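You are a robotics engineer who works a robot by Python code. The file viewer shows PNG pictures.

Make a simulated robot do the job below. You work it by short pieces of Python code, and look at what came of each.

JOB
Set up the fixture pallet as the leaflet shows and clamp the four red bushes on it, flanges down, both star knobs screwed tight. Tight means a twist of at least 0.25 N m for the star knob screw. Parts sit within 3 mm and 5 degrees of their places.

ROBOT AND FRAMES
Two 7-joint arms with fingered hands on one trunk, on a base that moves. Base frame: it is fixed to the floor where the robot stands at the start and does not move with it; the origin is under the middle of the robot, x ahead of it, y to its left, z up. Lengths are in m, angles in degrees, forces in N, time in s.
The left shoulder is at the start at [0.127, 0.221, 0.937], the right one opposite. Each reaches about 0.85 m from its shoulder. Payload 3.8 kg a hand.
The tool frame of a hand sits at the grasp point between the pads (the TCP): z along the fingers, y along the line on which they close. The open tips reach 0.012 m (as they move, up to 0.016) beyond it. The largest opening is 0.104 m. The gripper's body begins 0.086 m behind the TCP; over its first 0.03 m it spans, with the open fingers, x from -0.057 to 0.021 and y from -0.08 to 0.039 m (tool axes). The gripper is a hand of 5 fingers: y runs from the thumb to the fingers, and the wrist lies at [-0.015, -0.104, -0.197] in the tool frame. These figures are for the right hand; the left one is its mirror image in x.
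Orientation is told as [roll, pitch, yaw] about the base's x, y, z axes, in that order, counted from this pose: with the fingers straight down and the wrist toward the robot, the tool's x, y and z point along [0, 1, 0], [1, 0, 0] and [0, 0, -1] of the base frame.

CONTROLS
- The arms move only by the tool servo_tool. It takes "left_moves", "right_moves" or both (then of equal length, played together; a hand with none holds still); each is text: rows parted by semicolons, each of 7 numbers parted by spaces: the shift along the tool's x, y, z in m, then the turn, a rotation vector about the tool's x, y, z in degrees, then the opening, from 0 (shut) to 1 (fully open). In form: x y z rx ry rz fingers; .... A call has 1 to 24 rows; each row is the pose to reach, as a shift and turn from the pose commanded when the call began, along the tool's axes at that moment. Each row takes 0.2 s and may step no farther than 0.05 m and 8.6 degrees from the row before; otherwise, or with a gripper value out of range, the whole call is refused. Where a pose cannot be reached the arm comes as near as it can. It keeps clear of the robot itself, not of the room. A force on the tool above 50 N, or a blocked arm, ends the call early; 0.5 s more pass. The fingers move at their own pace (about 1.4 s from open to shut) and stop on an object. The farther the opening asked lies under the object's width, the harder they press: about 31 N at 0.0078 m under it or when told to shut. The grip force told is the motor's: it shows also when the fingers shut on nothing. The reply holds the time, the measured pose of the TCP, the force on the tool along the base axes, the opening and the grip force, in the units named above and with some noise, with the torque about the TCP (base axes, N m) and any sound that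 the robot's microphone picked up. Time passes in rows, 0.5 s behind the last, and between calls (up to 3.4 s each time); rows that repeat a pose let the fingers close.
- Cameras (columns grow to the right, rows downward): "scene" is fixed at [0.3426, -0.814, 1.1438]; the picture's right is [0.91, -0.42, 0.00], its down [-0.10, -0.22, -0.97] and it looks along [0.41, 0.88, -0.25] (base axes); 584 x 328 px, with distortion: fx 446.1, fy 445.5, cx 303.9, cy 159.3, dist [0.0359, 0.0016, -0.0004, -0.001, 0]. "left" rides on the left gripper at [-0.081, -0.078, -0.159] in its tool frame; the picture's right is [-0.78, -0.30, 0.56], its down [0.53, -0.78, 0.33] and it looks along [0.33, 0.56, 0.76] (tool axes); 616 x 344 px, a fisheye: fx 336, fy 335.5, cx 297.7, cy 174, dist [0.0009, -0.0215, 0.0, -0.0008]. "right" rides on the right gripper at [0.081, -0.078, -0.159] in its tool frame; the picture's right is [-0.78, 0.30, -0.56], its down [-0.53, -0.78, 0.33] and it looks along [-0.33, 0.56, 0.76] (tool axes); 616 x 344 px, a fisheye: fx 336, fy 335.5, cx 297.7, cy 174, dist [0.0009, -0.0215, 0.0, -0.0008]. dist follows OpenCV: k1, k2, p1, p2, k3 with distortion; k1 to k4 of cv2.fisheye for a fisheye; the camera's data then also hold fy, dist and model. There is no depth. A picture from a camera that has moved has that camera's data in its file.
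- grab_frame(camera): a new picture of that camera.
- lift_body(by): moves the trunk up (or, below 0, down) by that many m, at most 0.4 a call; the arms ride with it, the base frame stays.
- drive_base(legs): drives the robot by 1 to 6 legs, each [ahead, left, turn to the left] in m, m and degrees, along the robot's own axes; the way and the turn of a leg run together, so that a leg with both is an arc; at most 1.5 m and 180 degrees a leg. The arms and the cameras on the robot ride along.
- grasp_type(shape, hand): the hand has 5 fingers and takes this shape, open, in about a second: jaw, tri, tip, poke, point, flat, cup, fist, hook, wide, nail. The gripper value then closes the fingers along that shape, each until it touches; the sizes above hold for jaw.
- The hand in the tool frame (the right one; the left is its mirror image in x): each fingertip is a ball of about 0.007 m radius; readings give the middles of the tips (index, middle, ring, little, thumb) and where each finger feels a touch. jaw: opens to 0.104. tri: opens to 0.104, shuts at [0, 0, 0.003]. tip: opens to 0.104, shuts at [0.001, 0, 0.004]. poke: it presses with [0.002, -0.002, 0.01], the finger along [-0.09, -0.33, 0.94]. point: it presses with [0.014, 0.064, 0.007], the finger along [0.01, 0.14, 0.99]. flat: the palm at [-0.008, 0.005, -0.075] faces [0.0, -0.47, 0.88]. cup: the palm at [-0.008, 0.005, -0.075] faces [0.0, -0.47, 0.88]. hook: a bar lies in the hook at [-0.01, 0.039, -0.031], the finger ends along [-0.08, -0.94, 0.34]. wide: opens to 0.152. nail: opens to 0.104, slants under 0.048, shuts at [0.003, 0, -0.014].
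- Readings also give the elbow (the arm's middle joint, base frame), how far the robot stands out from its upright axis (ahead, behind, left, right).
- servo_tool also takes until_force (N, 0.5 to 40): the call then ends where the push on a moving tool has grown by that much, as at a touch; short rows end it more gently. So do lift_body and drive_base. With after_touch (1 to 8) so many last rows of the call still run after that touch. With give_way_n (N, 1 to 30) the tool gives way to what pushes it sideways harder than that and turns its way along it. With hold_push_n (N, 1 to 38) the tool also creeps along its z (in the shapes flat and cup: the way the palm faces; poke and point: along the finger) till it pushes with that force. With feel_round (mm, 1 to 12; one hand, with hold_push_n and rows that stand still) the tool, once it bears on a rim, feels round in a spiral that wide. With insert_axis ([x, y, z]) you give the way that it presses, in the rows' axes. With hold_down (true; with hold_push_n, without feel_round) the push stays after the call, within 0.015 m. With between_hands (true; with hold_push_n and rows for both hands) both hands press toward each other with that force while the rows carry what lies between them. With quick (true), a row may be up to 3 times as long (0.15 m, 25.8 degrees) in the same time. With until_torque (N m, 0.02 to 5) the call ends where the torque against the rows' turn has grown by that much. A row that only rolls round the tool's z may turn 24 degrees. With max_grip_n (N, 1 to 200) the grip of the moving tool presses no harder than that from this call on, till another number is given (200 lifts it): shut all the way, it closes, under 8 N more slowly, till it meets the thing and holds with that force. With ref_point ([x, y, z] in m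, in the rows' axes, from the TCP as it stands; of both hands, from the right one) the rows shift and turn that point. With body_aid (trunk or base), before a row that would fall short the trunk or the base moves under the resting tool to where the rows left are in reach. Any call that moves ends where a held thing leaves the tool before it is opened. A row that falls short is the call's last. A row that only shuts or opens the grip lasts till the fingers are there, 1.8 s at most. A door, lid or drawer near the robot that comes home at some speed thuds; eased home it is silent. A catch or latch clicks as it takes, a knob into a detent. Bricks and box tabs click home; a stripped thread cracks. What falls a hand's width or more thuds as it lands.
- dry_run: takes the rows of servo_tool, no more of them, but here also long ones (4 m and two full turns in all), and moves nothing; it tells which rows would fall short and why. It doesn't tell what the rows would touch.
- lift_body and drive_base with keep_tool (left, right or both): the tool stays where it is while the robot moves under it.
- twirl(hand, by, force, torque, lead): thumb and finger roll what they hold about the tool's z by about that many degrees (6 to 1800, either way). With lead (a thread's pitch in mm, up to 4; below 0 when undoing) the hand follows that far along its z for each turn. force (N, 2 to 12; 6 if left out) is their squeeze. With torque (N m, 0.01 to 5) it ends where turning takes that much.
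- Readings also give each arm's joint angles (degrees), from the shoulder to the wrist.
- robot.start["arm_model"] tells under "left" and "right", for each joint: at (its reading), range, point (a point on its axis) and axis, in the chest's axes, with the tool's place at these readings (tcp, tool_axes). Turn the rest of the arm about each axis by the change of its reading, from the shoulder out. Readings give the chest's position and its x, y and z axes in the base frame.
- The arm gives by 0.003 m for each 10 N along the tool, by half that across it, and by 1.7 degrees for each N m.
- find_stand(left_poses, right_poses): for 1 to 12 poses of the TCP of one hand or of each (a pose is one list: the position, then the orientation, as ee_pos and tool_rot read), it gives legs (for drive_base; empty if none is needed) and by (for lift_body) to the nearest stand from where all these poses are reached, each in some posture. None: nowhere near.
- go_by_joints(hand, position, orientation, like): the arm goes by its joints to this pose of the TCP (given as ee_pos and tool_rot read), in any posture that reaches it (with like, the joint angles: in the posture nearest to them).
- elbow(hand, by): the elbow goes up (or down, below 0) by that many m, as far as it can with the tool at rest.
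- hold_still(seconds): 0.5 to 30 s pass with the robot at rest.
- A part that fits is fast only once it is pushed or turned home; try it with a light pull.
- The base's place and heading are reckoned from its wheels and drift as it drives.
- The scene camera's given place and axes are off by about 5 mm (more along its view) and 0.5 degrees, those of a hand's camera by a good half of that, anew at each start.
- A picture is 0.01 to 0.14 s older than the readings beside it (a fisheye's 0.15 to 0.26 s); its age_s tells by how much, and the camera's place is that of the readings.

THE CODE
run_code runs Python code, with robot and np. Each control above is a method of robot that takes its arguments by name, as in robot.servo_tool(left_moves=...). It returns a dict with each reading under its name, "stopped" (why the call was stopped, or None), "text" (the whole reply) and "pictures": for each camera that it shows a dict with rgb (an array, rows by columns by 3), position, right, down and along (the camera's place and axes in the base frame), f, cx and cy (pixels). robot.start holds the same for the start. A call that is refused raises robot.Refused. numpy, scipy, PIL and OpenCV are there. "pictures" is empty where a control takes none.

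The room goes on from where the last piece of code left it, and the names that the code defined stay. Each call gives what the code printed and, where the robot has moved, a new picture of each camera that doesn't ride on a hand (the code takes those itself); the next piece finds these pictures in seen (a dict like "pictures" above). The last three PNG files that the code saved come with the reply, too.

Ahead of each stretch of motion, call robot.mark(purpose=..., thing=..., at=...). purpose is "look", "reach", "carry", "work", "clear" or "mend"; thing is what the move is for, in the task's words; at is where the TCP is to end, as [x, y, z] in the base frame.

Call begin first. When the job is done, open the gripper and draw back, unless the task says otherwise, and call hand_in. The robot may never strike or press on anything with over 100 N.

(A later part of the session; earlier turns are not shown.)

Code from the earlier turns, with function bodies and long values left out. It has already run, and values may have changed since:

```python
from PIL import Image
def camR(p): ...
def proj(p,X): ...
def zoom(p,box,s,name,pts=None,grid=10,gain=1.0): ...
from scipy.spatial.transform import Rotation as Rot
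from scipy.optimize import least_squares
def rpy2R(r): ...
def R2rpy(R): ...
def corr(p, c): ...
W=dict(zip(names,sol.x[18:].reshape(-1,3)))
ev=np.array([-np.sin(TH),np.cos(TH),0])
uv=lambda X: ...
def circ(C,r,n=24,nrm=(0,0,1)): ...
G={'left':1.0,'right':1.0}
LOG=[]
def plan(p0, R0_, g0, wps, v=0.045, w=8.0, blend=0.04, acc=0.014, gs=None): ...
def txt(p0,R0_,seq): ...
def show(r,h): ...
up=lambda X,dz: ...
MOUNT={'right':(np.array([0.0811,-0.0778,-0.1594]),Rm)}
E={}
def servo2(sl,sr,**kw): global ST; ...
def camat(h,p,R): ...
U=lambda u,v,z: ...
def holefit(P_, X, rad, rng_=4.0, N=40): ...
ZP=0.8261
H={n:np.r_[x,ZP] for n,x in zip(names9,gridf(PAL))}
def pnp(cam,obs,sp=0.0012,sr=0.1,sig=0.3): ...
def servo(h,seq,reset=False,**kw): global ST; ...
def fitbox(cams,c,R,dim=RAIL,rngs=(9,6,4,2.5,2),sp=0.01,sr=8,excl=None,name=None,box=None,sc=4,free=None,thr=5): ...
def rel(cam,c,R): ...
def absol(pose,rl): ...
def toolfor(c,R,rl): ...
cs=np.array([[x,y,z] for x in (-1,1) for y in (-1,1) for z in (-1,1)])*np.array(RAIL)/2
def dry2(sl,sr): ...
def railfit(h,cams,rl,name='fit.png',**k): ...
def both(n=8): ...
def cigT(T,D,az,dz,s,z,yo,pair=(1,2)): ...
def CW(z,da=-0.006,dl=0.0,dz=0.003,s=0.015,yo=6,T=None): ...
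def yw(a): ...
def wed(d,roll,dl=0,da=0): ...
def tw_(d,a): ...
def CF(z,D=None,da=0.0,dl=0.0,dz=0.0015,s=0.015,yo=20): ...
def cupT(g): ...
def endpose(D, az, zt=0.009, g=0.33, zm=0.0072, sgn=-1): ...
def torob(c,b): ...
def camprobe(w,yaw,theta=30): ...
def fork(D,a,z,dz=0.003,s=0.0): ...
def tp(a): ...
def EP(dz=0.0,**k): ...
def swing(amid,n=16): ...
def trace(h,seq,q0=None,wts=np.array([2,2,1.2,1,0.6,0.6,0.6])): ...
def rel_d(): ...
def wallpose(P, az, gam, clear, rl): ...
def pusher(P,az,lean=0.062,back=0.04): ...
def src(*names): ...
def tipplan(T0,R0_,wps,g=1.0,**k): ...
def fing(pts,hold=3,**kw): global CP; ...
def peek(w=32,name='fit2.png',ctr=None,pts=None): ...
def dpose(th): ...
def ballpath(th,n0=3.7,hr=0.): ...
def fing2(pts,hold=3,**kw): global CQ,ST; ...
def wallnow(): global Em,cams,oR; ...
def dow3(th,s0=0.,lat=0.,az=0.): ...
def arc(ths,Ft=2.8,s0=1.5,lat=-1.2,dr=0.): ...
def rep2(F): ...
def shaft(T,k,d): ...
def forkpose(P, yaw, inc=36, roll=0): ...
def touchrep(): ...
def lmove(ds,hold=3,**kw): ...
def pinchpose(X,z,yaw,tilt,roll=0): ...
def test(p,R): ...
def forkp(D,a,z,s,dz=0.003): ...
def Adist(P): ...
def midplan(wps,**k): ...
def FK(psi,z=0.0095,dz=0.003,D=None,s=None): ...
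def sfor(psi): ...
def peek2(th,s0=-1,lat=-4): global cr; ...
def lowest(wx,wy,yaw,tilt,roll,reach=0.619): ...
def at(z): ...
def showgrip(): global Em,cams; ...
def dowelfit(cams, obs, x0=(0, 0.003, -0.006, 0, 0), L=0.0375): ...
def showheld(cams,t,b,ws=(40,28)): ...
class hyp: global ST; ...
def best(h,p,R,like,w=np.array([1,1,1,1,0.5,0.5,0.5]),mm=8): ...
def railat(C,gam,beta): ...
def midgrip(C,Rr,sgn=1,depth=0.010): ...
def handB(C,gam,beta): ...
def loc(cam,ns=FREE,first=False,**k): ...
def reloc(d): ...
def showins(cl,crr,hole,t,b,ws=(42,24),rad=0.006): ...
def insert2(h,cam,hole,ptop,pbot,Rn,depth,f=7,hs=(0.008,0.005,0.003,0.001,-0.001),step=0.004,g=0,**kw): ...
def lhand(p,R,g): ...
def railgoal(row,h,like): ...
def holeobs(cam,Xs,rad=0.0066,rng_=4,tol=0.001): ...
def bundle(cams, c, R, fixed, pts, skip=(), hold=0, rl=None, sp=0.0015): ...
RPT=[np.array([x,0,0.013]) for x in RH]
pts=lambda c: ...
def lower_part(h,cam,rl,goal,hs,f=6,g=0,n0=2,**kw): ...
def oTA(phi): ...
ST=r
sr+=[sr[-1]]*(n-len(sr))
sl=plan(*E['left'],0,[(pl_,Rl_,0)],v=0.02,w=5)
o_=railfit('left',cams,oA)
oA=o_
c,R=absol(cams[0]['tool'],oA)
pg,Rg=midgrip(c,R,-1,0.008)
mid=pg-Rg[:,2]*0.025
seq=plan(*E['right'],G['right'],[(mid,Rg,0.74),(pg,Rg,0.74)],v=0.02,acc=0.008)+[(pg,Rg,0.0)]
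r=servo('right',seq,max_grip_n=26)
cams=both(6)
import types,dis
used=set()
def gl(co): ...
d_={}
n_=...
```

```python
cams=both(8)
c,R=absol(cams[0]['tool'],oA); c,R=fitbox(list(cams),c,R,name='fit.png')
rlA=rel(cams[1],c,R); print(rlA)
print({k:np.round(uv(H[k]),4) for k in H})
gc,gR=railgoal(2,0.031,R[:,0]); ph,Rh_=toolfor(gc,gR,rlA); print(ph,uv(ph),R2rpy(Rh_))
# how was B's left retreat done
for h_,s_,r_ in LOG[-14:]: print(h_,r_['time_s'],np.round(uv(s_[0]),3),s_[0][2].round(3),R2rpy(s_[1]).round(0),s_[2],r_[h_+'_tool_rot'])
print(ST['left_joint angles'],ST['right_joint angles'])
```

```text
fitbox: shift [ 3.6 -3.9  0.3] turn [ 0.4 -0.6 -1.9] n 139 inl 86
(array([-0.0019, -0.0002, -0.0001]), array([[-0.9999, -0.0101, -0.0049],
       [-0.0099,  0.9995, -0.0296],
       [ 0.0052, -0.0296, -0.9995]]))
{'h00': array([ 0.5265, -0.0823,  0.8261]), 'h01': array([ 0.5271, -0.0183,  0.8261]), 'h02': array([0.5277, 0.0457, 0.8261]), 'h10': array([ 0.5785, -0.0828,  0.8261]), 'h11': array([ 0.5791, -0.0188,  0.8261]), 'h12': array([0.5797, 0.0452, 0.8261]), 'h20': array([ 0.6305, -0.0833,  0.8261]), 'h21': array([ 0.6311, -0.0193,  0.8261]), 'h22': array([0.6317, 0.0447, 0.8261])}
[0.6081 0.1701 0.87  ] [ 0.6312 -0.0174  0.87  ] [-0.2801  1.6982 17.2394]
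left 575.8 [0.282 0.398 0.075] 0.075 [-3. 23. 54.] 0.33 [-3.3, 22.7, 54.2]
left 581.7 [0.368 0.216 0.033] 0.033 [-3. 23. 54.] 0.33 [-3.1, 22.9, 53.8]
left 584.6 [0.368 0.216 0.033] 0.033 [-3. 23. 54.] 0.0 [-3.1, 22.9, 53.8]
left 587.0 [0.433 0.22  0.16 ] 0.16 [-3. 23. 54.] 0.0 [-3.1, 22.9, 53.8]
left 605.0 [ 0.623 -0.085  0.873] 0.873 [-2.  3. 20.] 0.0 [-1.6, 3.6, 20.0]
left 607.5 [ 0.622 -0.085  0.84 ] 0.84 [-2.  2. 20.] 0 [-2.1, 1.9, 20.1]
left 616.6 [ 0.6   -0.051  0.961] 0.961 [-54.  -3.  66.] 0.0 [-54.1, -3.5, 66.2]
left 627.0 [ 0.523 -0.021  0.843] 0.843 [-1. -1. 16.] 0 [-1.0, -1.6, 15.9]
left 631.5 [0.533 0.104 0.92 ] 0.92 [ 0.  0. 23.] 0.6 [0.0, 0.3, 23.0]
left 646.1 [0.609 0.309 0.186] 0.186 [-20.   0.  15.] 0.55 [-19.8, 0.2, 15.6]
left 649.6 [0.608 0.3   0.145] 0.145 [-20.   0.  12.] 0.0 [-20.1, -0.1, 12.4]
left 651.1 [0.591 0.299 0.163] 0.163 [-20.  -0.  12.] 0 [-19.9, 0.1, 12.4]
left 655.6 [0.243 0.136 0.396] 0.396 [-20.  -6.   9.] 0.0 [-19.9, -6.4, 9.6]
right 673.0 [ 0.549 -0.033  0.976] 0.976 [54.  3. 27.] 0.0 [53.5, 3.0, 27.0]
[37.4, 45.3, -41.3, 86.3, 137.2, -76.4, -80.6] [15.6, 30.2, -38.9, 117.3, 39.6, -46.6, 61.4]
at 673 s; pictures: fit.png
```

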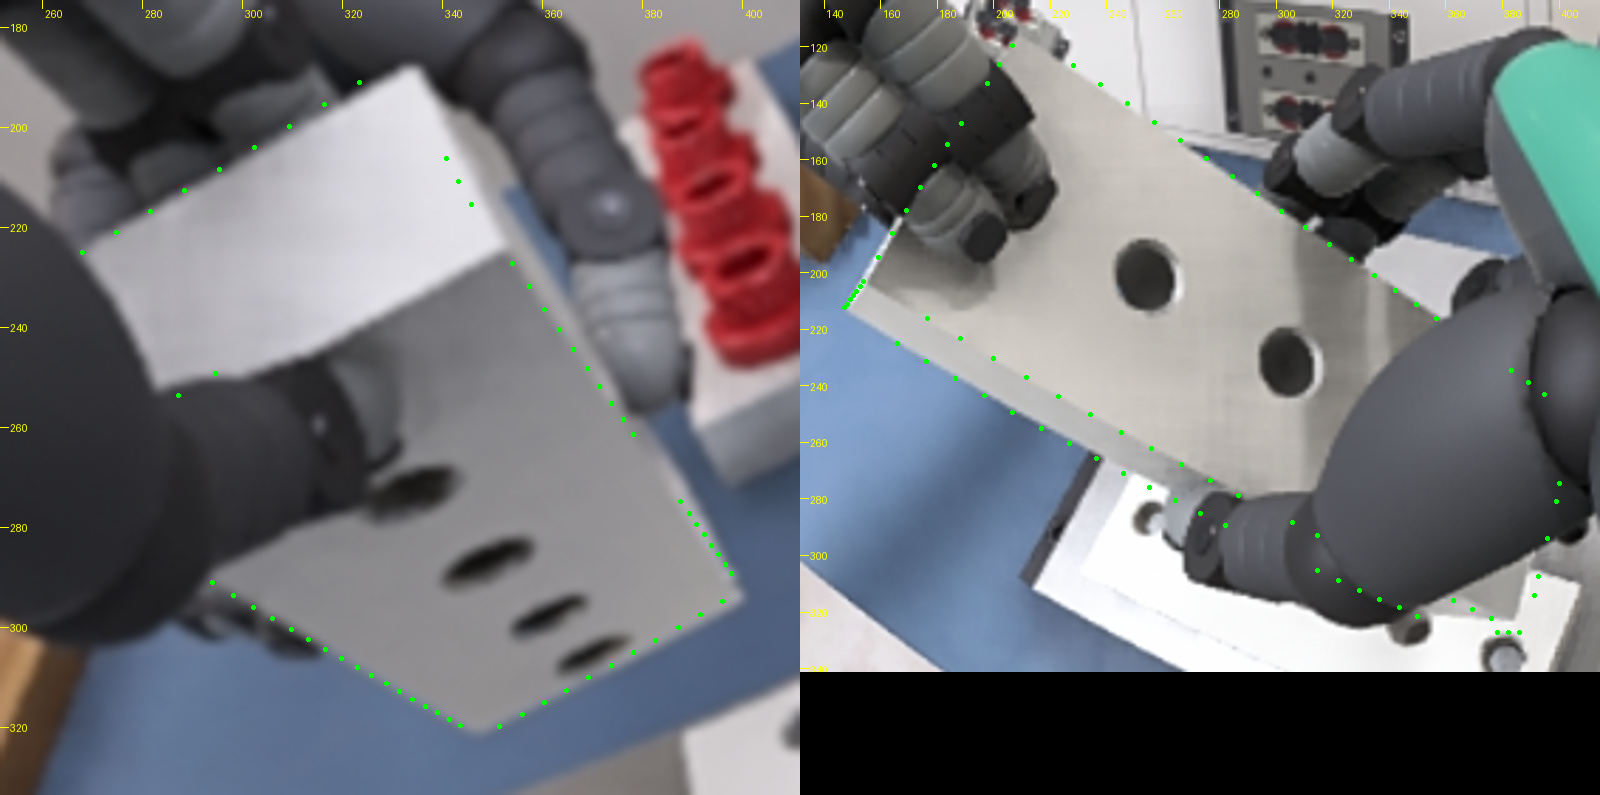

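```python
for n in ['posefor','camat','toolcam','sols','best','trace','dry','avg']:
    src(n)
print({k:(np.round(uv(W[k]),3),round(W[k][2],4)) for k in W})
print(E['left'],R2rpy(E['left'][1]))
```

```text
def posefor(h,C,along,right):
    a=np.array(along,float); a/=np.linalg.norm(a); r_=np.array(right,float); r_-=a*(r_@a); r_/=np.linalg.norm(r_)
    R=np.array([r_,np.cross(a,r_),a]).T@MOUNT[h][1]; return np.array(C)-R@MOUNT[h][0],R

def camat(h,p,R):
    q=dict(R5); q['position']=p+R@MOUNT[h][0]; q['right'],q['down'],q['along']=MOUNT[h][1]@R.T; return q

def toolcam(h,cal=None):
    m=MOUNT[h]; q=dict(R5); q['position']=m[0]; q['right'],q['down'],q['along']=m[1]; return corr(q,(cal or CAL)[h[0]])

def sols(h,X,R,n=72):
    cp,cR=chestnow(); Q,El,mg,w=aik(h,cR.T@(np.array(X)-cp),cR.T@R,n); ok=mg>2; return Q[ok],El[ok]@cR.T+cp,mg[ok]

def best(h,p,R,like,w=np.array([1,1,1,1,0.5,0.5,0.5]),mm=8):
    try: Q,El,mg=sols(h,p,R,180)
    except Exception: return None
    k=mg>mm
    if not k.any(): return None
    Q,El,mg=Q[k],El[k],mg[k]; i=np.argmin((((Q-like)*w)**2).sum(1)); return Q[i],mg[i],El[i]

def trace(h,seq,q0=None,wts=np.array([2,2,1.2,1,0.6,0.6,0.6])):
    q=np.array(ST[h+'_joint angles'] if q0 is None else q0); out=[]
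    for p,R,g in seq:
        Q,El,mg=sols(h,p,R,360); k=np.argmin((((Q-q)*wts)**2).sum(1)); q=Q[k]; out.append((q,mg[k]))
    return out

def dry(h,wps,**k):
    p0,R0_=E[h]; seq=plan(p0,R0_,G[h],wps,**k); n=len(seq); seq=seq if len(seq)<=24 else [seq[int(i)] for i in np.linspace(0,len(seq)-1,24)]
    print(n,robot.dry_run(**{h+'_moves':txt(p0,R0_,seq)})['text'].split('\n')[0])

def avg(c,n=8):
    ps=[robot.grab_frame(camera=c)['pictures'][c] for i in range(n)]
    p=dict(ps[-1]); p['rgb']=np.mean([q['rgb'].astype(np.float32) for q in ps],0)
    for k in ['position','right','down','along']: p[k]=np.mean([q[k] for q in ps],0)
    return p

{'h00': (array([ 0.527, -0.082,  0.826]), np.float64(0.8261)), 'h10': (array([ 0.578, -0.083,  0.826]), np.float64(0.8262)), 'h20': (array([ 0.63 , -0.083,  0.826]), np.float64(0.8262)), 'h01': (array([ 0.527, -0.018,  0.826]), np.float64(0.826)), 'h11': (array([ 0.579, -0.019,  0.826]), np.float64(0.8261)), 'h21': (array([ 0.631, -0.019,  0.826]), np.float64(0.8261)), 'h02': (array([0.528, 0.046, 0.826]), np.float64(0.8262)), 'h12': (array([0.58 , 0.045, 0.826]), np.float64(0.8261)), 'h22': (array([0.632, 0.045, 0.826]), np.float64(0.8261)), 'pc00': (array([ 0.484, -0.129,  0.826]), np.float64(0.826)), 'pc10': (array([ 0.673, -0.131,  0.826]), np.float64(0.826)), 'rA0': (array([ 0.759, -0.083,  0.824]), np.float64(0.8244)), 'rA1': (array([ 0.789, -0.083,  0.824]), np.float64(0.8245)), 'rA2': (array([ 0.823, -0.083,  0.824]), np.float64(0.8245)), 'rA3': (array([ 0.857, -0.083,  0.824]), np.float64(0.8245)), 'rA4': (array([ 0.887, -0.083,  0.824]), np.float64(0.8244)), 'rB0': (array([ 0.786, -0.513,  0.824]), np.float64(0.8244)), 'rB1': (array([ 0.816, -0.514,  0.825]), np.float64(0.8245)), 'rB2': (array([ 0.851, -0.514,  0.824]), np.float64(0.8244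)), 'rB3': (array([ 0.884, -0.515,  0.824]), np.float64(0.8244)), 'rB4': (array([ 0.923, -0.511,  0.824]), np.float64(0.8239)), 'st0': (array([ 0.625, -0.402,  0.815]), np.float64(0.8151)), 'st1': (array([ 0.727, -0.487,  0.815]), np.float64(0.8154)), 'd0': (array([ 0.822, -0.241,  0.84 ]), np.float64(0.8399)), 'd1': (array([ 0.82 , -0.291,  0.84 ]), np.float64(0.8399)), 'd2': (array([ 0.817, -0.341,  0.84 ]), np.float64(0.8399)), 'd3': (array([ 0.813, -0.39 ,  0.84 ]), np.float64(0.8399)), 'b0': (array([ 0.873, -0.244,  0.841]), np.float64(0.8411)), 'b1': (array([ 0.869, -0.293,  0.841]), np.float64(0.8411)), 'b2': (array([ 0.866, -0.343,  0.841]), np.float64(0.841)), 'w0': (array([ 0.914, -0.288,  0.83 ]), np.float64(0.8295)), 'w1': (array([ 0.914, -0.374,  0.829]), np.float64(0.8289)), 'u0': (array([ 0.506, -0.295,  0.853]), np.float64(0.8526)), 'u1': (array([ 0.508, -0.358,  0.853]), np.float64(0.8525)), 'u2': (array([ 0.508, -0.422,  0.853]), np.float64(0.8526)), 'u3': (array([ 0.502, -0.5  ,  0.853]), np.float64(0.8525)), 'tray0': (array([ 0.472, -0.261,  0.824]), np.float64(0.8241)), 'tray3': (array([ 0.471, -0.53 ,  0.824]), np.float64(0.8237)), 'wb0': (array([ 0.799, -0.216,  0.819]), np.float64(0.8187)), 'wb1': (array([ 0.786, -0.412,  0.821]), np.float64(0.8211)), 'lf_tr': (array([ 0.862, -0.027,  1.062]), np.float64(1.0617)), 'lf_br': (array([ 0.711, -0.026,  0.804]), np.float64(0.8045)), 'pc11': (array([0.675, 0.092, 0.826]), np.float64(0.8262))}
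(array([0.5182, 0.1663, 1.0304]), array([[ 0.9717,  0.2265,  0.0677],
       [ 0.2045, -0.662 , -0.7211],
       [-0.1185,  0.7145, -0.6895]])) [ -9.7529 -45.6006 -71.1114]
at 673 s; pictures: none, as the robot has not moved
```

```python
import itertools
TG=np.array([H[k] for k in ('h00','h02','h20','h22')]+[up(H['h21'],0.08),up(H['h01'],0.08)])
ql=np.array(ST['left_joint angles']); res_=[]
for u_,v_,z_ in itertools.product((0.46,0.50,0.54,0.58),(0.15,0.19,0.23),(0.90,0.94,0.98,1.02)):
  for r_,p_,y_ in itertools.product((-40,-25,-10,5),(-45,-30,-15,0,15),(-80,-65,-50,-35,-20)):
    P_=U(u_,v_,z_); R_=rpy2R([r_,p_,y_]); cm=camat('left',P_,R_); px=proj(cm,TG)
    if px[:,0].min()<345 or px[:,0].max()>590 or px[:,1].min()<25 or px[:,1].max()>280: continue
    cu=uv(cm['position']); 
    if cu[1]<0.2: continue
    dist=np.linalg.norm(cm['position']-H['h11']); el=np.degrees(np.arcsin((cm['position'][2]-ZP)/dist))
    ang_=np.degrees(Rot.from_matrix(R_@E['left'][1].T).magnitude())
    res_.append((dist+ang_*0.0015+0.3*np.linalg.norm(P_-E['left'][0]),u_,v_,z_,r_,p_,y_,round(dist,3),round(el),round(ang_)))
res_.sort(); n_=0
for x in res_[:200]:
    b=best('left',U(*x[1:4]),rpy2R(x[4:7]),ql)
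    if b is not None and np.abs(b[0]-ql).max()<70:
        print(np.round(x,3).tolist(),b[0].round(0),round(b[1])); n_+=1
        if n_>14: break
```

```text
Traceback (most recent call last):
  File "code346", line 6, in <module>
    P_=U(u_,v_,z_); R_=rpy2R([r_,p_,y_]); cm=camat('left',P_,R_); px=proj(cm,TG)
                                             ~~~~~^^^^^^^^^^^^^^
  File "code32", line 5, in camat
    q=dict(R5); q['position']=p+R@MOUNT[h][0]; q['right'],q['down'],q['along']=MOUNT[h][1]@R.T; return q
ValueError: dictionary update sequence element #0 has length 3; 2 is required
at 673 s; pictures: none, as the robot has not moved
```

```python
CAMTPL={k:v for k,v in cams[0].items() if k not in ('raw','tool')}
def camat(h,p,R):
    q=dict(CAMTPL); q['position']=p+R@MOUNT[h][0]; q['right'],q['down'],q['along']=MOUNT[h][1]@R.T; return q
res_=[]
for u_,v_,z_ in itertools.product((0.46,0.50,0.54,0.58),(0.15,0.19,0.23),(0.90,0.94,0.98,1.02)):
  for r_,p_,y_ in itertools.product((-40,-25,-10,5),(-45,-30,-15,0,15),(-80,-65,-50,-35,-20)):
    P_=U(u_,v_,z_); R_=rpy2R([r_,p_,y_]); cm=camat('left',P_,R_); px=proj(cm,TG)
    if px[:,0].min()<345 or px[:,0].max()>590 or px[:,1].min()<25 or px[:,1].max()>280: continue
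    cu=uv(cm['position']); 
    if cu[1]<0.2: continue
    dist=np.linalg.norm(cm['position']-H['h11']); el=np.degrees(np.arcsin((cm['position'][2]-ZP)/dist))
    ang_=np.degrees(Rot.from_matrix(R_@E['left'][1].T).magnitude())
    res_.append((dist+ang_*0.0015+0.3*np.linalg.norm(P_-E['left'][0]),u_,v_,z_,r_,p_,y_,round(dist,3),round(el),round(ang_)))
res_.sort(); n_=0
for x in res_[:200]:
    b=best('left',U(*x[1:4]),rpy2R(x[4:7]),ql)
    if b is not None and np.abs(b[0]-ql).max()<70:
        print(np.round(x,3).tolist(),b[0].round(0),round(b[1])); n_+=1
        if n_>14: break
```

```text
[0.452, 0.58, 0.15, 0.9, 5.0, -45.0, -35.0, 0.321, 23.0, 48.0] [   1.   56.  -24.   90.  156.  -40. -116.] 8
[0.452, 0.58, 0.15, 0.9, 5.0, -45.0, -50.0, 0.343, 22.0, 33.0] [  19.   55.  -38.   76.  154.  -59. -115.] 10
[0.455, 0.58, 0.15, 0.9, 5.0, -30.0, -35.0, 0.322, 31.0, 49.0] [ 16.  68. -41.  98. 145. -27. -98.] 19
[0.456, 0.58, 0.15, 0.9, -10.0, -45.0, -35.0, 0.343, 24.0, 36.0] [  18.   55.  -37.   76.  156.  -56. -105.] 8
[0.457, 0.58, 0.15, 0.9, -10.0, -45.0, -20.0, 0.321, 26.0, 51.0] [  -1.   54.  -21.   90.  156.  -38. -106.] 8
[0.462, 0.58, 0.15, 0.94, 5.0, -45.0, -50.0, 0.36, 28.0, 33.0] [  17.   60.  -34.   83.  154.  -56. -110.] 10
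[0.463, 0.58, 0.15, 0.94, 5.0, -45.0, -35.0, 0.339, 29.0, 48.0] [  -2.   60.  -18.   97.  154.  -37. -110.] 10
[0.463, 0.58, 0.15, 0.9, -10.0, -30.0, -20.0, 0.324, 34.0, 53.0] [ 16.  68. -42.  97. 148. -25. -86.] 16
[0.465, 0.58, 0.15, 0.9, -25.0, -45.0, -20.0, 0.343, 25.0, 42.0] [ 13.  52. -30.  75. 154. -56. -96.] 10
[0.467, 0.58, 0.15, 0.94, -10.0, -45.0, -35.0, 0.361, 30.0, 36.0] [  16.   60.  -34.   83.  156.  -54. -101.] 8
[0.469, 0.58, 0.15, 0.94, -10.0, -45.0, -20.0, 0.341, 32.0, 51.0] [ -4.  58. -16.  97. 153. -35. -99.] 11
[0.471, 0.58, 0.15, 0.94, 5.0, -30.0, -35.0, 0.345, 37.0, 49.0] [ 18.  74. -42. 104. 145. -25. -92.] 19
[0.473, 0.58, 0.15, 0.9, -25.0, -30.0, -20.0, 0.345, 33.0, 46.0] [ 22.  60. -42.  83. 146. -46. -78.] 18
[0.474, 0.54, 0.15, 0.9, 5.0, -45.0, -35.0, 0.344, 21.0, 48.0] [ -12.   56.  -12.   97.  153.  -40. -116.] 11
[0.477, 0.58, 0.15, 0.94, -10.0, -30.0, -35.0, 0.366, 38.0, 39.0] [ 26.  66. -43.  91. 141. -46. -81.] 23
at 673 s; pictures: none, as the robot has not moved
```

```python
PL_=U(0.565,0.18,0.92); RL_=rpy2R([-5,-30,-35]); print(proj(camat('left',PL_,RL_),TG).round(0), best('left',PL_,RL_,ql))
p0l,R0l_=E['left']; ax=R[:,0]
rel_=[(p0l,R0l_,g_) for g_ in (0.17,0.25,0.36,0.48,0.58)]
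sl=rel_+plan(p0l,R0l_,0.58,[(p0l-ax*0.05,R0l_,0.58),(U(0.55,0.12,1.03),None,0.5),(PL_,RL_,0.4)],v=0.04,w=7.5,blend=0.04)
print(len(sl)); print([ (uv(s[0]).round(3).tolist(),s[0][2].round(3)) for s in sl[5:]])
print(robot.dry_run(left_moves=txt(*E['left'],sl))['text'].split('\n')[0])
print([(q.round(0).tolist(),round(m)) for q,m in trace('left',sl[5::3])])
sr=plan(*E['right'],0,[(up(ph,0.03),Rh_,0),(ph,Rh_,0)],v=0.03,w=6,blend=0.02)
print(len(sr)); print(robot.dry_run(right_moves=txt(*E['right'],sr))['text'].split('\n')[0])
for s in sr:
    c_,R_=absol(s[:2],rlA); K=c_+cs@R_.T; print(uv(s[0]).round(3),s[0][2].round(3),'low',K[:,2].min().round(3),'umax',max(uv(k)[0] for k in K).round(3), 'cam',uv(s[0]+s[1]@MOUNT['right'][0]).round(3))
```

```text
[[481. 102.]
 [464. 181.]
 [407. 118.]
 [372. 189.]
 [358.  95.]
 [445.  69.]] (array([ 20.2631,  70.932 , -42.6976,  91.5452, 149.3256, -42.2151, -93.0766]), np.float64(14.674423719424112), array([0.0552, 0.412 , 1.1681]))
16
[([0.544, 0.014, 1.042], np.float64(1.042)), ([0.543, 0.033, 1.061], np.float64(1.061)), ([0.545, 0.07, 1.054], np.float64(1.054)), ([0.549, 0.104, 1.035], np.float64(1.035)), ([0.552, 0.125, 1.016], np.float64(1.016)), ([0.554, 0.137, 0.998], np.float64(0.998)), ([0.557, 0.148, 0.979], np.float64(0.979)), ([0.56, 0.158, 0.96], np.float64(0.96)), ([0.562, 0.169, 0.94], np.float64(0.94)), ([0.564, 0.176, 0.927], np.float64(0.927)), ([0.565, 0.18, 0.92], np.float64(0.92))]
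every row is in reach
[([37.0, 46.0, -40.0, 87.0, 138.0, -77.0, -79.0], 26), ([38.0, 49.0, -36.0, 75.0, 140.0, -90.0, -84.0], 24), ([28.0, 60.0, -37.0, 82.0, 143.0, -71.0, -89.0], 21), ([21.0, 70.0, -42.0, 91.0, 149.0, -46.0, -93.0], 15)]
12
right hand would fall short: row 10, 11, 12 (row 10: the arm would meet the other arm; short by 0.006 m and 3.0 degrees; the last pose is in reach with the trunk moved by -0.1 m; with body_aid the robot looks for a place from which the rows are in reach)
[ 0.553 -0.032  0.972] 0.972 low 0.9 umax 0.587 cam [ 0.497 -0.114  1.139]
[ 0.561 -0.03   0.964] 0.964 low 0.897 umax 0.594 cam [ 0.503 -0.097  1.138]
[ 0.57  -0.029  0.957] 0.957 low 0.894 umax 0.602 cam [ 0.509 -0.078  1.135]
[ 0.578 -0.027  0.949] 0.949 low 0.891 umax 0.61 cam [ 0.515 -0.058  1.131]
[ 0.586 -0.026  0.941] 0.941 low 0.89 umax 0.618 cam [ 0.521 -0.039  1.124]
[ 0.595 -0.024  0.934] 0.934 low 0.888 umax 0.626 cam [ 0.527 -0.019  1.116]
[ 0.603 -0.023  0.926] 0.926 low 0.888 umax 0.634 cam [0.534 0.001 1.107]
[ 0.612 -0.021  0.918] 0.918 low 0.887 umax 0.641 cam [0.541 0.021 1.095]
[ 0.62  -0.019  0.91 ] 0.91 low 0.887 umax 0.648 cam [0.548 0.04  1.082]
[ 0.627 -0.018  0.902] 0.902 low 0.886 umax 0.655 cam [0.554 0.058 1.066]
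[ 0.631 -0.017  0.883] 0.883 low 0.87 umax 0.66 cam [0.558 0.064 1.044]
[ 0.631 -0.017  0.87 ] 0.87 low 0.857 umax 0.66 cam [0.558 0.064 1.031]
at 673 s; pictures: scene
```

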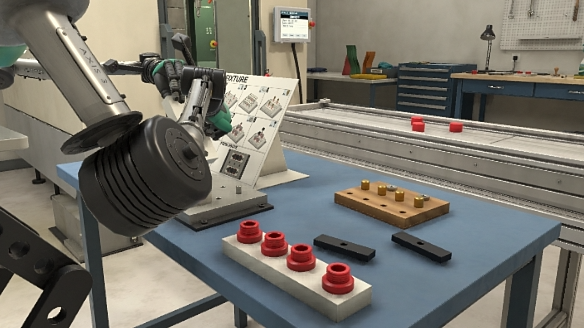

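```python
sr2=[(E['right'][0],E['right'][1],0)]*8+sr
if dry2(sl,sr2):
    THING='white rail'
    robot.mark(purpose="carry",thing=THING,at=[float(x) for x in ph])
    r=servo2(sl,sr2)
    cams=both(8)
    Image.fromarray(np.hstack([c_['rgb'] for c_ in cams]).astype(np.uint8)).resize((1848,516)).save('b.png')
    c,R=absol(cams[1]['tool'],rlA); c,R=fitbox(list(cams),c,R,name='fit.png'); print(rel(cams[1],c,R))
```

```text
every row is in reach
t 679.1 left [0.486  0.3409 0.922 ] [-4.3, -29.8, -35.4] F [0.2, 0.0, 0.6] T [-0.02, 0.03, 0.0] gap 0.0419 grip 0.1 q [11.9, 67.5, -30.6, 91.7, 141.2, -44.7, -88.4] stopped: None
    left joints allow a turn about the tool's z of: [130.0, -40.0]
    right joints allow a turn about the tool's z of: [50.0, -120.0]
t 679.1 right [0.6077 0.1689 0.8691] [-0.4, 1.5, 17.4] F [-0.3, 0.8, -0.3] T [0.03, 0.01, 0.01] gap 0.0453 grip 25.8 q [41.9, 5.1, -62.2, 81.5, 5.0, -81.7, 64.5] stopped: None
    right_touch: [[0.0084, 0.0293, 0.0041], [-0.0088, 0.0289, 0.0039], -, -, [-0.0008, -0.0274, 0.0023]]
    left joints allow a turn about the tool's z of: [130.0, -40.0]
    right joints allow a turn about the tool's z of: [50.0, -120.0]
fitbox: shift [ 1.3  0.3 -2.1] turn [-0.2 -1.8  0.4] n 196 inl 128
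(array([-0.002 ,  0.0012,  0.002 ]), array([[-1.    , -0.0027,  0.0075],
       [-0.0032,  0.9983, -0.0585],
       [-0.0074, -0.0585, -0.9983]]))
at 679 s; pictures: scene, b.png, fit.png
```

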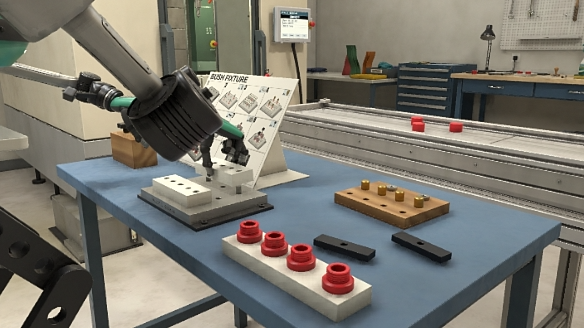

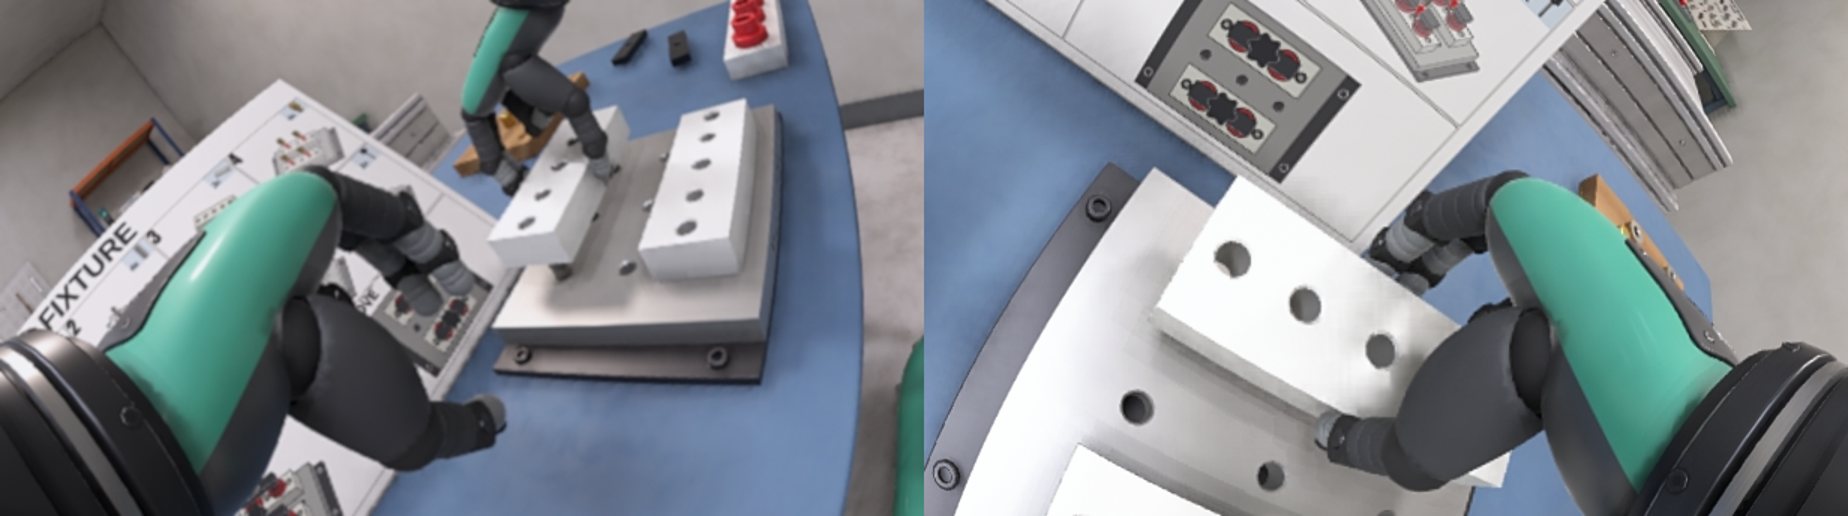

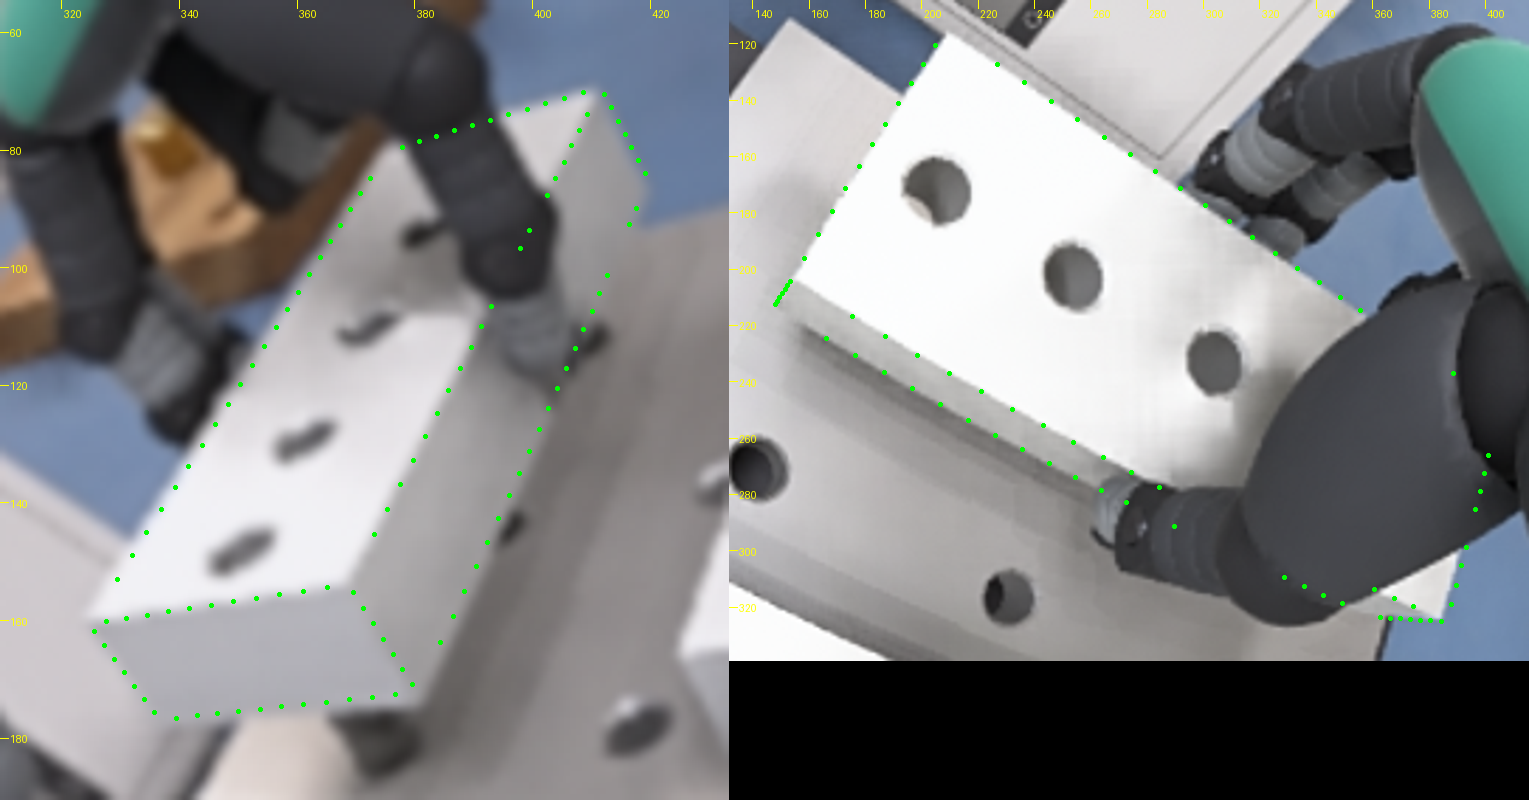

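```python
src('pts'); print(RPT)
cB_,RB_=railgoal(0,0,ev3 if 'ev3' in globals() else np.r_[ev[:2],0])
FB=[cB_+RB_@q for q in RPT]
def fixedobs(cam,Xs): return [(Xs[i],u_) for i,u_,r_ in holeobs(cam,Xs)]
Xs=[H['h10'],H['h11'],H['h12'],H['h21']]+FB
for cam in cams:
    for i,X in enumerate(Xs):
        u_=proj(cam,X)[0]
        if 10<u_[0]<605 and 10<u_[1]<334:
            f=holefit(cam,X,0.0066,4); print(i,u_.round(0),None if not f else (((f[0]-X)*1000).round(1),round(f[1]*1000,1),round(f[2],2),f[3]))
    print()
```

```text
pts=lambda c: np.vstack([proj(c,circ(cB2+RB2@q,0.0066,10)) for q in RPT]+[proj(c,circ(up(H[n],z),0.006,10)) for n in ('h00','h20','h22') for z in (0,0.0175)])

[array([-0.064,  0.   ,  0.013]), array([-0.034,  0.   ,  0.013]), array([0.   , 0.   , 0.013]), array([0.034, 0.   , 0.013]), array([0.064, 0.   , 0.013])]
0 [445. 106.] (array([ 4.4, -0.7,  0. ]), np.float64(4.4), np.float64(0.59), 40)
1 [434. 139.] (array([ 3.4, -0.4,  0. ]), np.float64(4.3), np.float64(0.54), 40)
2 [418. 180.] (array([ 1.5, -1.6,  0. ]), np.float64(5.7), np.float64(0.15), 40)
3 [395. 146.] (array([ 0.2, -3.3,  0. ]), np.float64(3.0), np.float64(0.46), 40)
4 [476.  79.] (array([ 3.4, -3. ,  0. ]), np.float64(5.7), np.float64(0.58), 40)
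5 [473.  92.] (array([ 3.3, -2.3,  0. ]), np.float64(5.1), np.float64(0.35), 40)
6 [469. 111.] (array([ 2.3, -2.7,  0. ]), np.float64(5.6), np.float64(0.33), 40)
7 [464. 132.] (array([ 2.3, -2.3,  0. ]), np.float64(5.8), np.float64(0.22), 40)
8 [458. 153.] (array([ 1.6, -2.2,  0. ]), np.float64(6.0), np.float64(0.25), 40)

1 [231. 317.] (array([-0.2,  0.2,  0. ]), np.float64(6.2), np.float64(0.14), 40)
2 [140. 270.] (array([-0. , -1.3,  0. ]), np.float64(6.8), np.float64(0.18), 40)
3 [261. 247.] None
at 679 s; pictures: none, as the robot has not moved
```

```python
fx=[]
for cam,idx in zip(cams,([2,5,6,7,8],[1,2])):
    ob=[]
    for i in idx:
        f=holefit(cam,Xs[i],0.0064,4); ob.append((Xs[i],proj(cam,f[0])[0]))
    fx.append(ob)
cl2=pnp(cams[0],fx[0],sp=0.003,sr=0.3)
c,R=fitbox([cl2,cams[1]],c,R)
cs2,c2,R2=bundle([cl2,cams[1]],c,R,fx,RPT)
gc,gR=railgoal(2,0,R2[:,0]); print('rail vs goal',(gR.T@(c2-gc)*1000).round(1),np.degrees(Rot.from_matrix(gR.T@R2).as_rotvec()).round(2))
rlA=rel(cs2[1],c2,R2); print(rlA)
def ov(cam,c,R): return np.vstack([proj(cam,circ(c+R@q,0.0063,10)) for q in RPT]+[proj(cam,circ(up(H[n],z),0.006,10)) for n in ('h20','h22') for z in (0,0.0175)]+[proj(cam,circ(X,0.0063,10)) for X in Xs if X is not Xs[3]]+[proj(cam,c+cs@R.T)])
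zoom(cs2[0],(310,50,510,240),5,'z0.png',pts=ov(cs2[0],c2,R2),grid=20)
zoom(cs2[1],(100,100,400,344),4,'z1.png',pts=ov(cs2[1],c2,R2),grid=20)
```

```text
pnp: tool shift mm [-0.3  1.4 -0. ] rms px 0.22
fitbox: shift [ 0.4 -0.  -1.1] turn [ 0.2 -0.7 -0.2] n 199 inl 150
[[(1, np.float64(5.7))], [(0, np.float64(6.2)), (1, np.float64(6.1)), (2, np.float64(6.5))]]
  tool shift [-0.4  0.6  0.6]
  tool shift [-0.6  1.1  3.5]
  part shift [ 0.5  0.6 -0.7] [-0.44 -0.14 -0.42] max res 2.3
rail vs goal [ 0.1  2.2 26.8] [ 2.54 -1.24 -0.02]
(array([-0.0029,  0.0027,  0.0071]), array([[-0.9998, -0.0109,  0.0156],
       [-0.012 ,  0.9975, -0.0694],
       [-0.0148, -0.0696, -0.9975]]))
at 679 s; pictures: z0.png, z1.png
```

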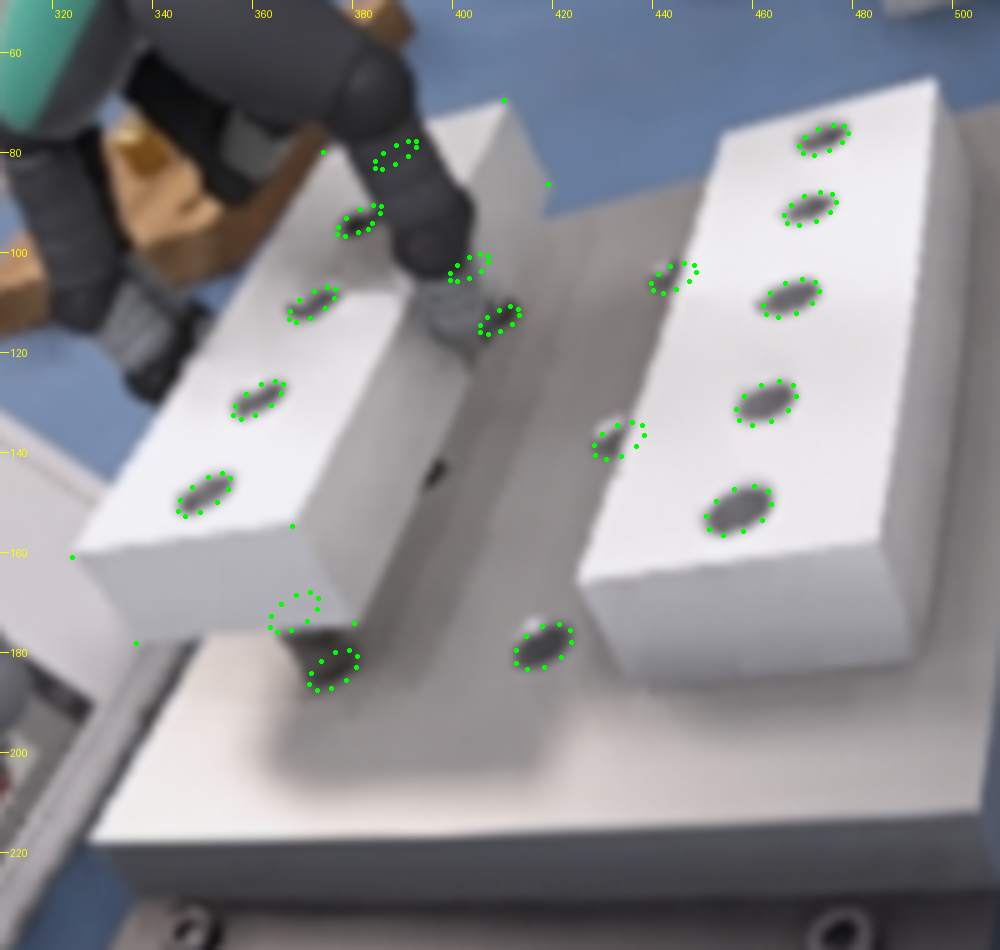

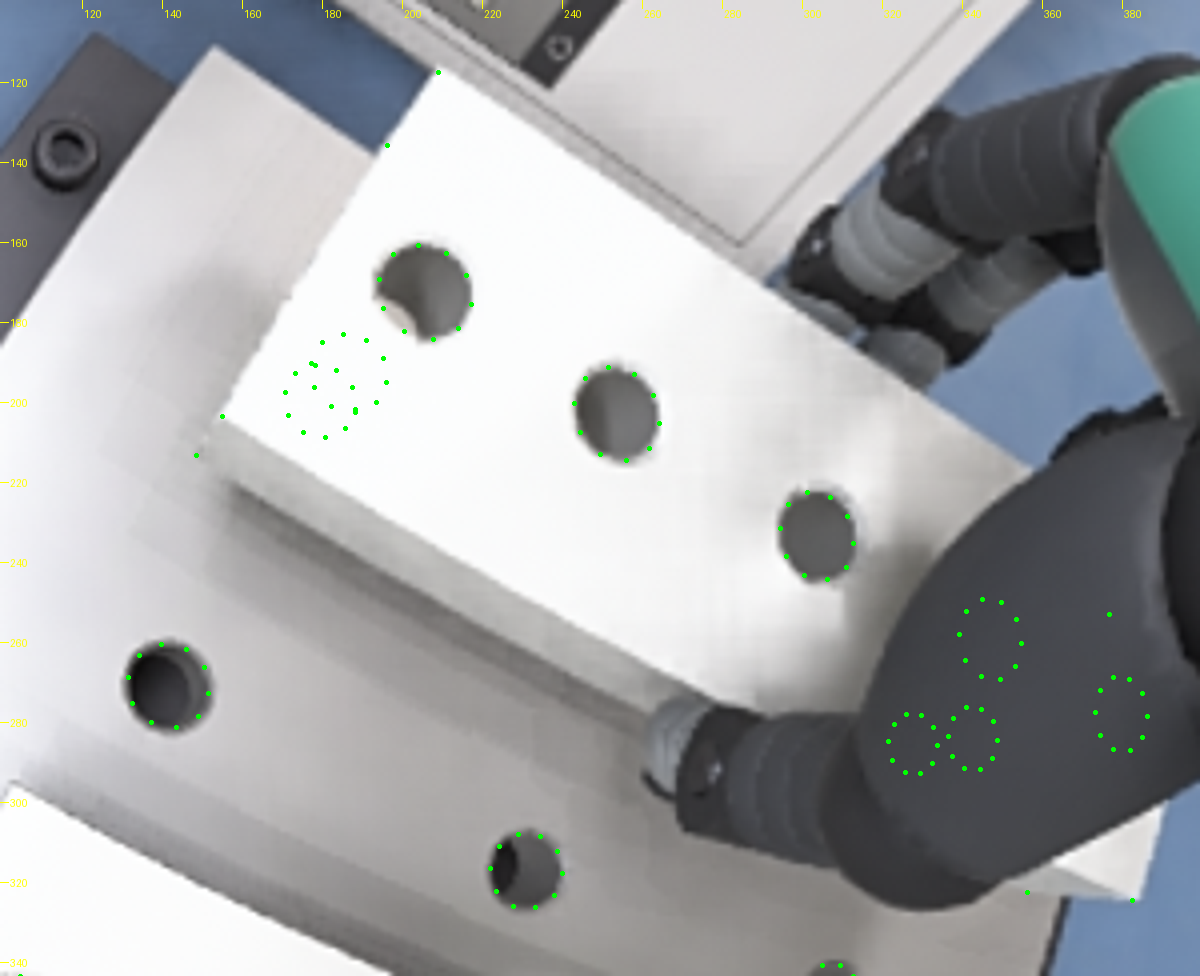

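```python
def bundle2(cams,c,R,fixed,obs,sp=0.0015,srot=(2,2,2),sig=(0.25,0.2)):
    # obs: per camera [(part point, px)]
    def un(x): return c+x[:3],Rot.from_rotvec(x[3:6]).as_matrix()@R,[corr(cam,x[6+6*k:12+6*k]) for k,cam in enumerate(cams)]
    def res(x):
        c_,R_,cs_=un(x); out=[x[:3]/0.004,(R.T@x[3:6])/np.radians(srot)]
        for k,cam in enumerate(cs_):
            out+=[x[6+6*k:9+6*k]/sp,x[9+6*k:12+6*k]/np.radians(0.2)]
            for X,u_ in fixed[k]: out.append((proj(cam,X)[0]-u_)/sig[k])
            for q,u_ in obs[k]: out.append((proj(cam,c_+R_@q)[0]-u_)/sig[k])
        return np.concatenate(out)
    s=least_squares(res,np.zeros(6+6*len(cams)),x_scale=0.001,loss='huber',f_scale=1.5); c_,R_,cs_=un(s.x)
    for q,cam in zip(cs_,cams):
        p,Rt=cam['tool']; D=camR(q).T@camR(cam); q['tool']=(q['position']+D@(p-cam['position']),D@Rt); print('  tool shift',((q['tool'][0]-p)*1000).round(1))
    cov=np.linalg.inv(s.jac.T@s.jac)
    print('  part shift',(s.x[:3]*1000).round(1),np.degrees(s.x[3:6]).round(2),'max res',np.abs(s.fun).max().round(1),'sd',(np.sqrt(np.diag(cov))[:3]*1000).round(1)); return cs_,c_,R_
def hob(cam,X,rad=0.0062):
    f=holefit(cam,X,rad,3); print('   ',((f[0]-X)*1000).round(1),round(f[1]*1000,1),round(f[2],2),f[3]); return proj(cam,f[0])[0]
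obs=[[(RPT[i],hob(cs2[0],c2+R2@RPT[i],0.0058)) for i in (0,1,2)],[(RPT[i],hob(cs2[1],c2+R2@RPT[i])) for i in (0,1,2)]]
fx[0]=[(Xs[i],hob(cs2[0],Xs[i],0.0058)) for i in (2,4,5,6,7,8)]
fx[1]=[(Xs[i],hob(cs2[1],Xs[i],0.0064)) for i in (1,2)]
cs3,c3,R3=bundle2([cl2,cams[1]],c,R,fx,obs,srot=(0.7,1.5,1.5))
print('rail vs goal',(gR.T@(c3-gc)*1000).round(1),np.degrees(Rot.from_matrix(gR.T@R3).as_rotvec()).round(2))
c4,R4=fitbox(cs3,c3,R3,rngs=(3,2,2)); print('box vs goal',(gR.T@(c4-gc)*1000).round(1),np.degrees(Rot.from_matrix(gR.T@R4).as_rotvec()).round(2))
for cc,RR in ((c2,R2),(c3,R3),(c4,R4)):
    rl_=rel(cs3[1] if cc is not c2 else cs2[1],cc,RR); pg,Rg=toolfor(gc,gR,rl_); p_=(cs3[1] if cc is not c2 else cs2[1])['tool'][0]
    print('tool move',(gR.T@(pg-p_)*1000).round(1),R2rpy(Rg).round(1),rl_[0].round(4))
```

```text
[-0.6 -0.2  0. ] 5.9 0.53 40
    [-0.4 -0.   0. ] 5.8 0.34 40
    [-1.8  0.7  0. ] 5.1 0.54 40
    [0.1 0.1 0. ] 6.4 0.11 40
    [-0.1 -0.1  0. ] 6.3 0.13 40
    [0.1 0.  0. ] 6.6 0.17 40
    [0.1 0.2 0. ] 5.7 0.22 40
    [ 0.1 -0.6  0. ] 5.9 0.54 40
    [0.6 0.1 0. ] 5.0 0.31 40
    [-0.1 -0.4  0. ] 5.7 0.35 40
    [ 0.3 -0.1  0. ] 5.8 0.23 40
    [-0.2  0.1  0. ] 6.2 0.24 40
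    [-0.1  0.2  0. ] 6.3 0.13 40
    [-0.  -0.2  0. ] 6.9 0.16 40
  tool shift [-0.7  0.7  0.9]
  tool shift [-0.6  0.9  2.9]
  part shift [ 0.4  0.6 -1.1] [-0.01 -0.   -0.32] max res 3.0 sd [0.3 0.3 0.4]
rail vs goal [ 0.   2.1 26.4] [ 2.54 -0.78  0.07]
fitbox: shift [-0.3  0.3  2.2] turn [-0.  -0.7 -0.1] n 194 inl 137
box vs goal [-0.3  1.9 28.6] [ 3.23 -1.    0.01]
tool move [  0.1  -1.9 -26.7] [ 0.9  4.  17.4] [-0.0029  0.0027  0.0071]
tool move [  0.1  -1.8 -26.2] [ 0.5  3.9 17.2] [-0.0028  0.0026  0.007 ]
tool move [  0.4  -1.6 -28.4] [ 0.7  4.6 17.2] [-0.0024  0.0023  0.0048]
at 679 s; pictures: none, as the robot has not moved
```

```python
rlA=rel(cs3[1],c3,R3)
r=lower_part('right',cs3[1],rlA,(gc,gR),(0.024,0.0215,0.019,0.016,0.0125,0.009,0.0055,0.002,-0.001,-0.0035),f=7)
cams=both(6)
Image.fromarray(np.hstack([c_['rgb'] for c_ in cams]).astype(np.uint8)).resize((1848,516)).save('b.png')
def refL(cam,idx=(2,4,5,6,7,8)):
    for it in range(2):
        ob=[]
        for i in idx:
            f=holefit(cam,Xs[i],0.0058,4 if it==0 else 3)
            if f and f[2]<0.7: ob.append((Xs[i],proj(cam,f[0])[0]))
        cam=pnp(cam,ob,sp=0.003,sr=0.3)
    return cam
cl2=refL(cams[0]); zoom(cl2,(310,50,510,240),5,'z0.png',pts=ov(cl2,gc,gR),grid=20)
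```

```text
t 681.9 right [0.6073 0.1691 0.8459] [0.4, 3.8, 17.4] F [-0.3, -0.5, 1.9] T [0.03, -0.14, -0.07] gap 0.0404 grip 26.3 q [40.7, 4.1, -61.6, 77.6, 5.9, -78.5, 64.0] stopped: stopped in row 10 (right hand): the force on the tool changed by as much as was asked; the commanded pose now lies on the row's line, as far along as the tool got
    right_touch: [[0.0081, 0.0291, 0.0036], [-0.0055, 0.0295, 0.009], -, -, [-0.0012, -0.0271, 0.0029]]
    right joints allow a turn about the tool's z of: [50.0, -110.0]
    stopped in row 10 (right hand): the force on the tool changed by as much as was asked; the commanded pose now lies on the row's line, as far along as the tool got
    meas-aim mm [ 1.5 -1.   3.1] deg [-0.02 -0.16  0.24] meas-chain None
above goal mm [ 1.5 -1.  -0.4]
pnp: tool shift mm [-0.9  2.   0.2] rms px 0.13
pnp: tool shift mm [0.4 0.  0.2] rms px 0.13
at 682 s; pictures: scene, b.png, z0.png
```

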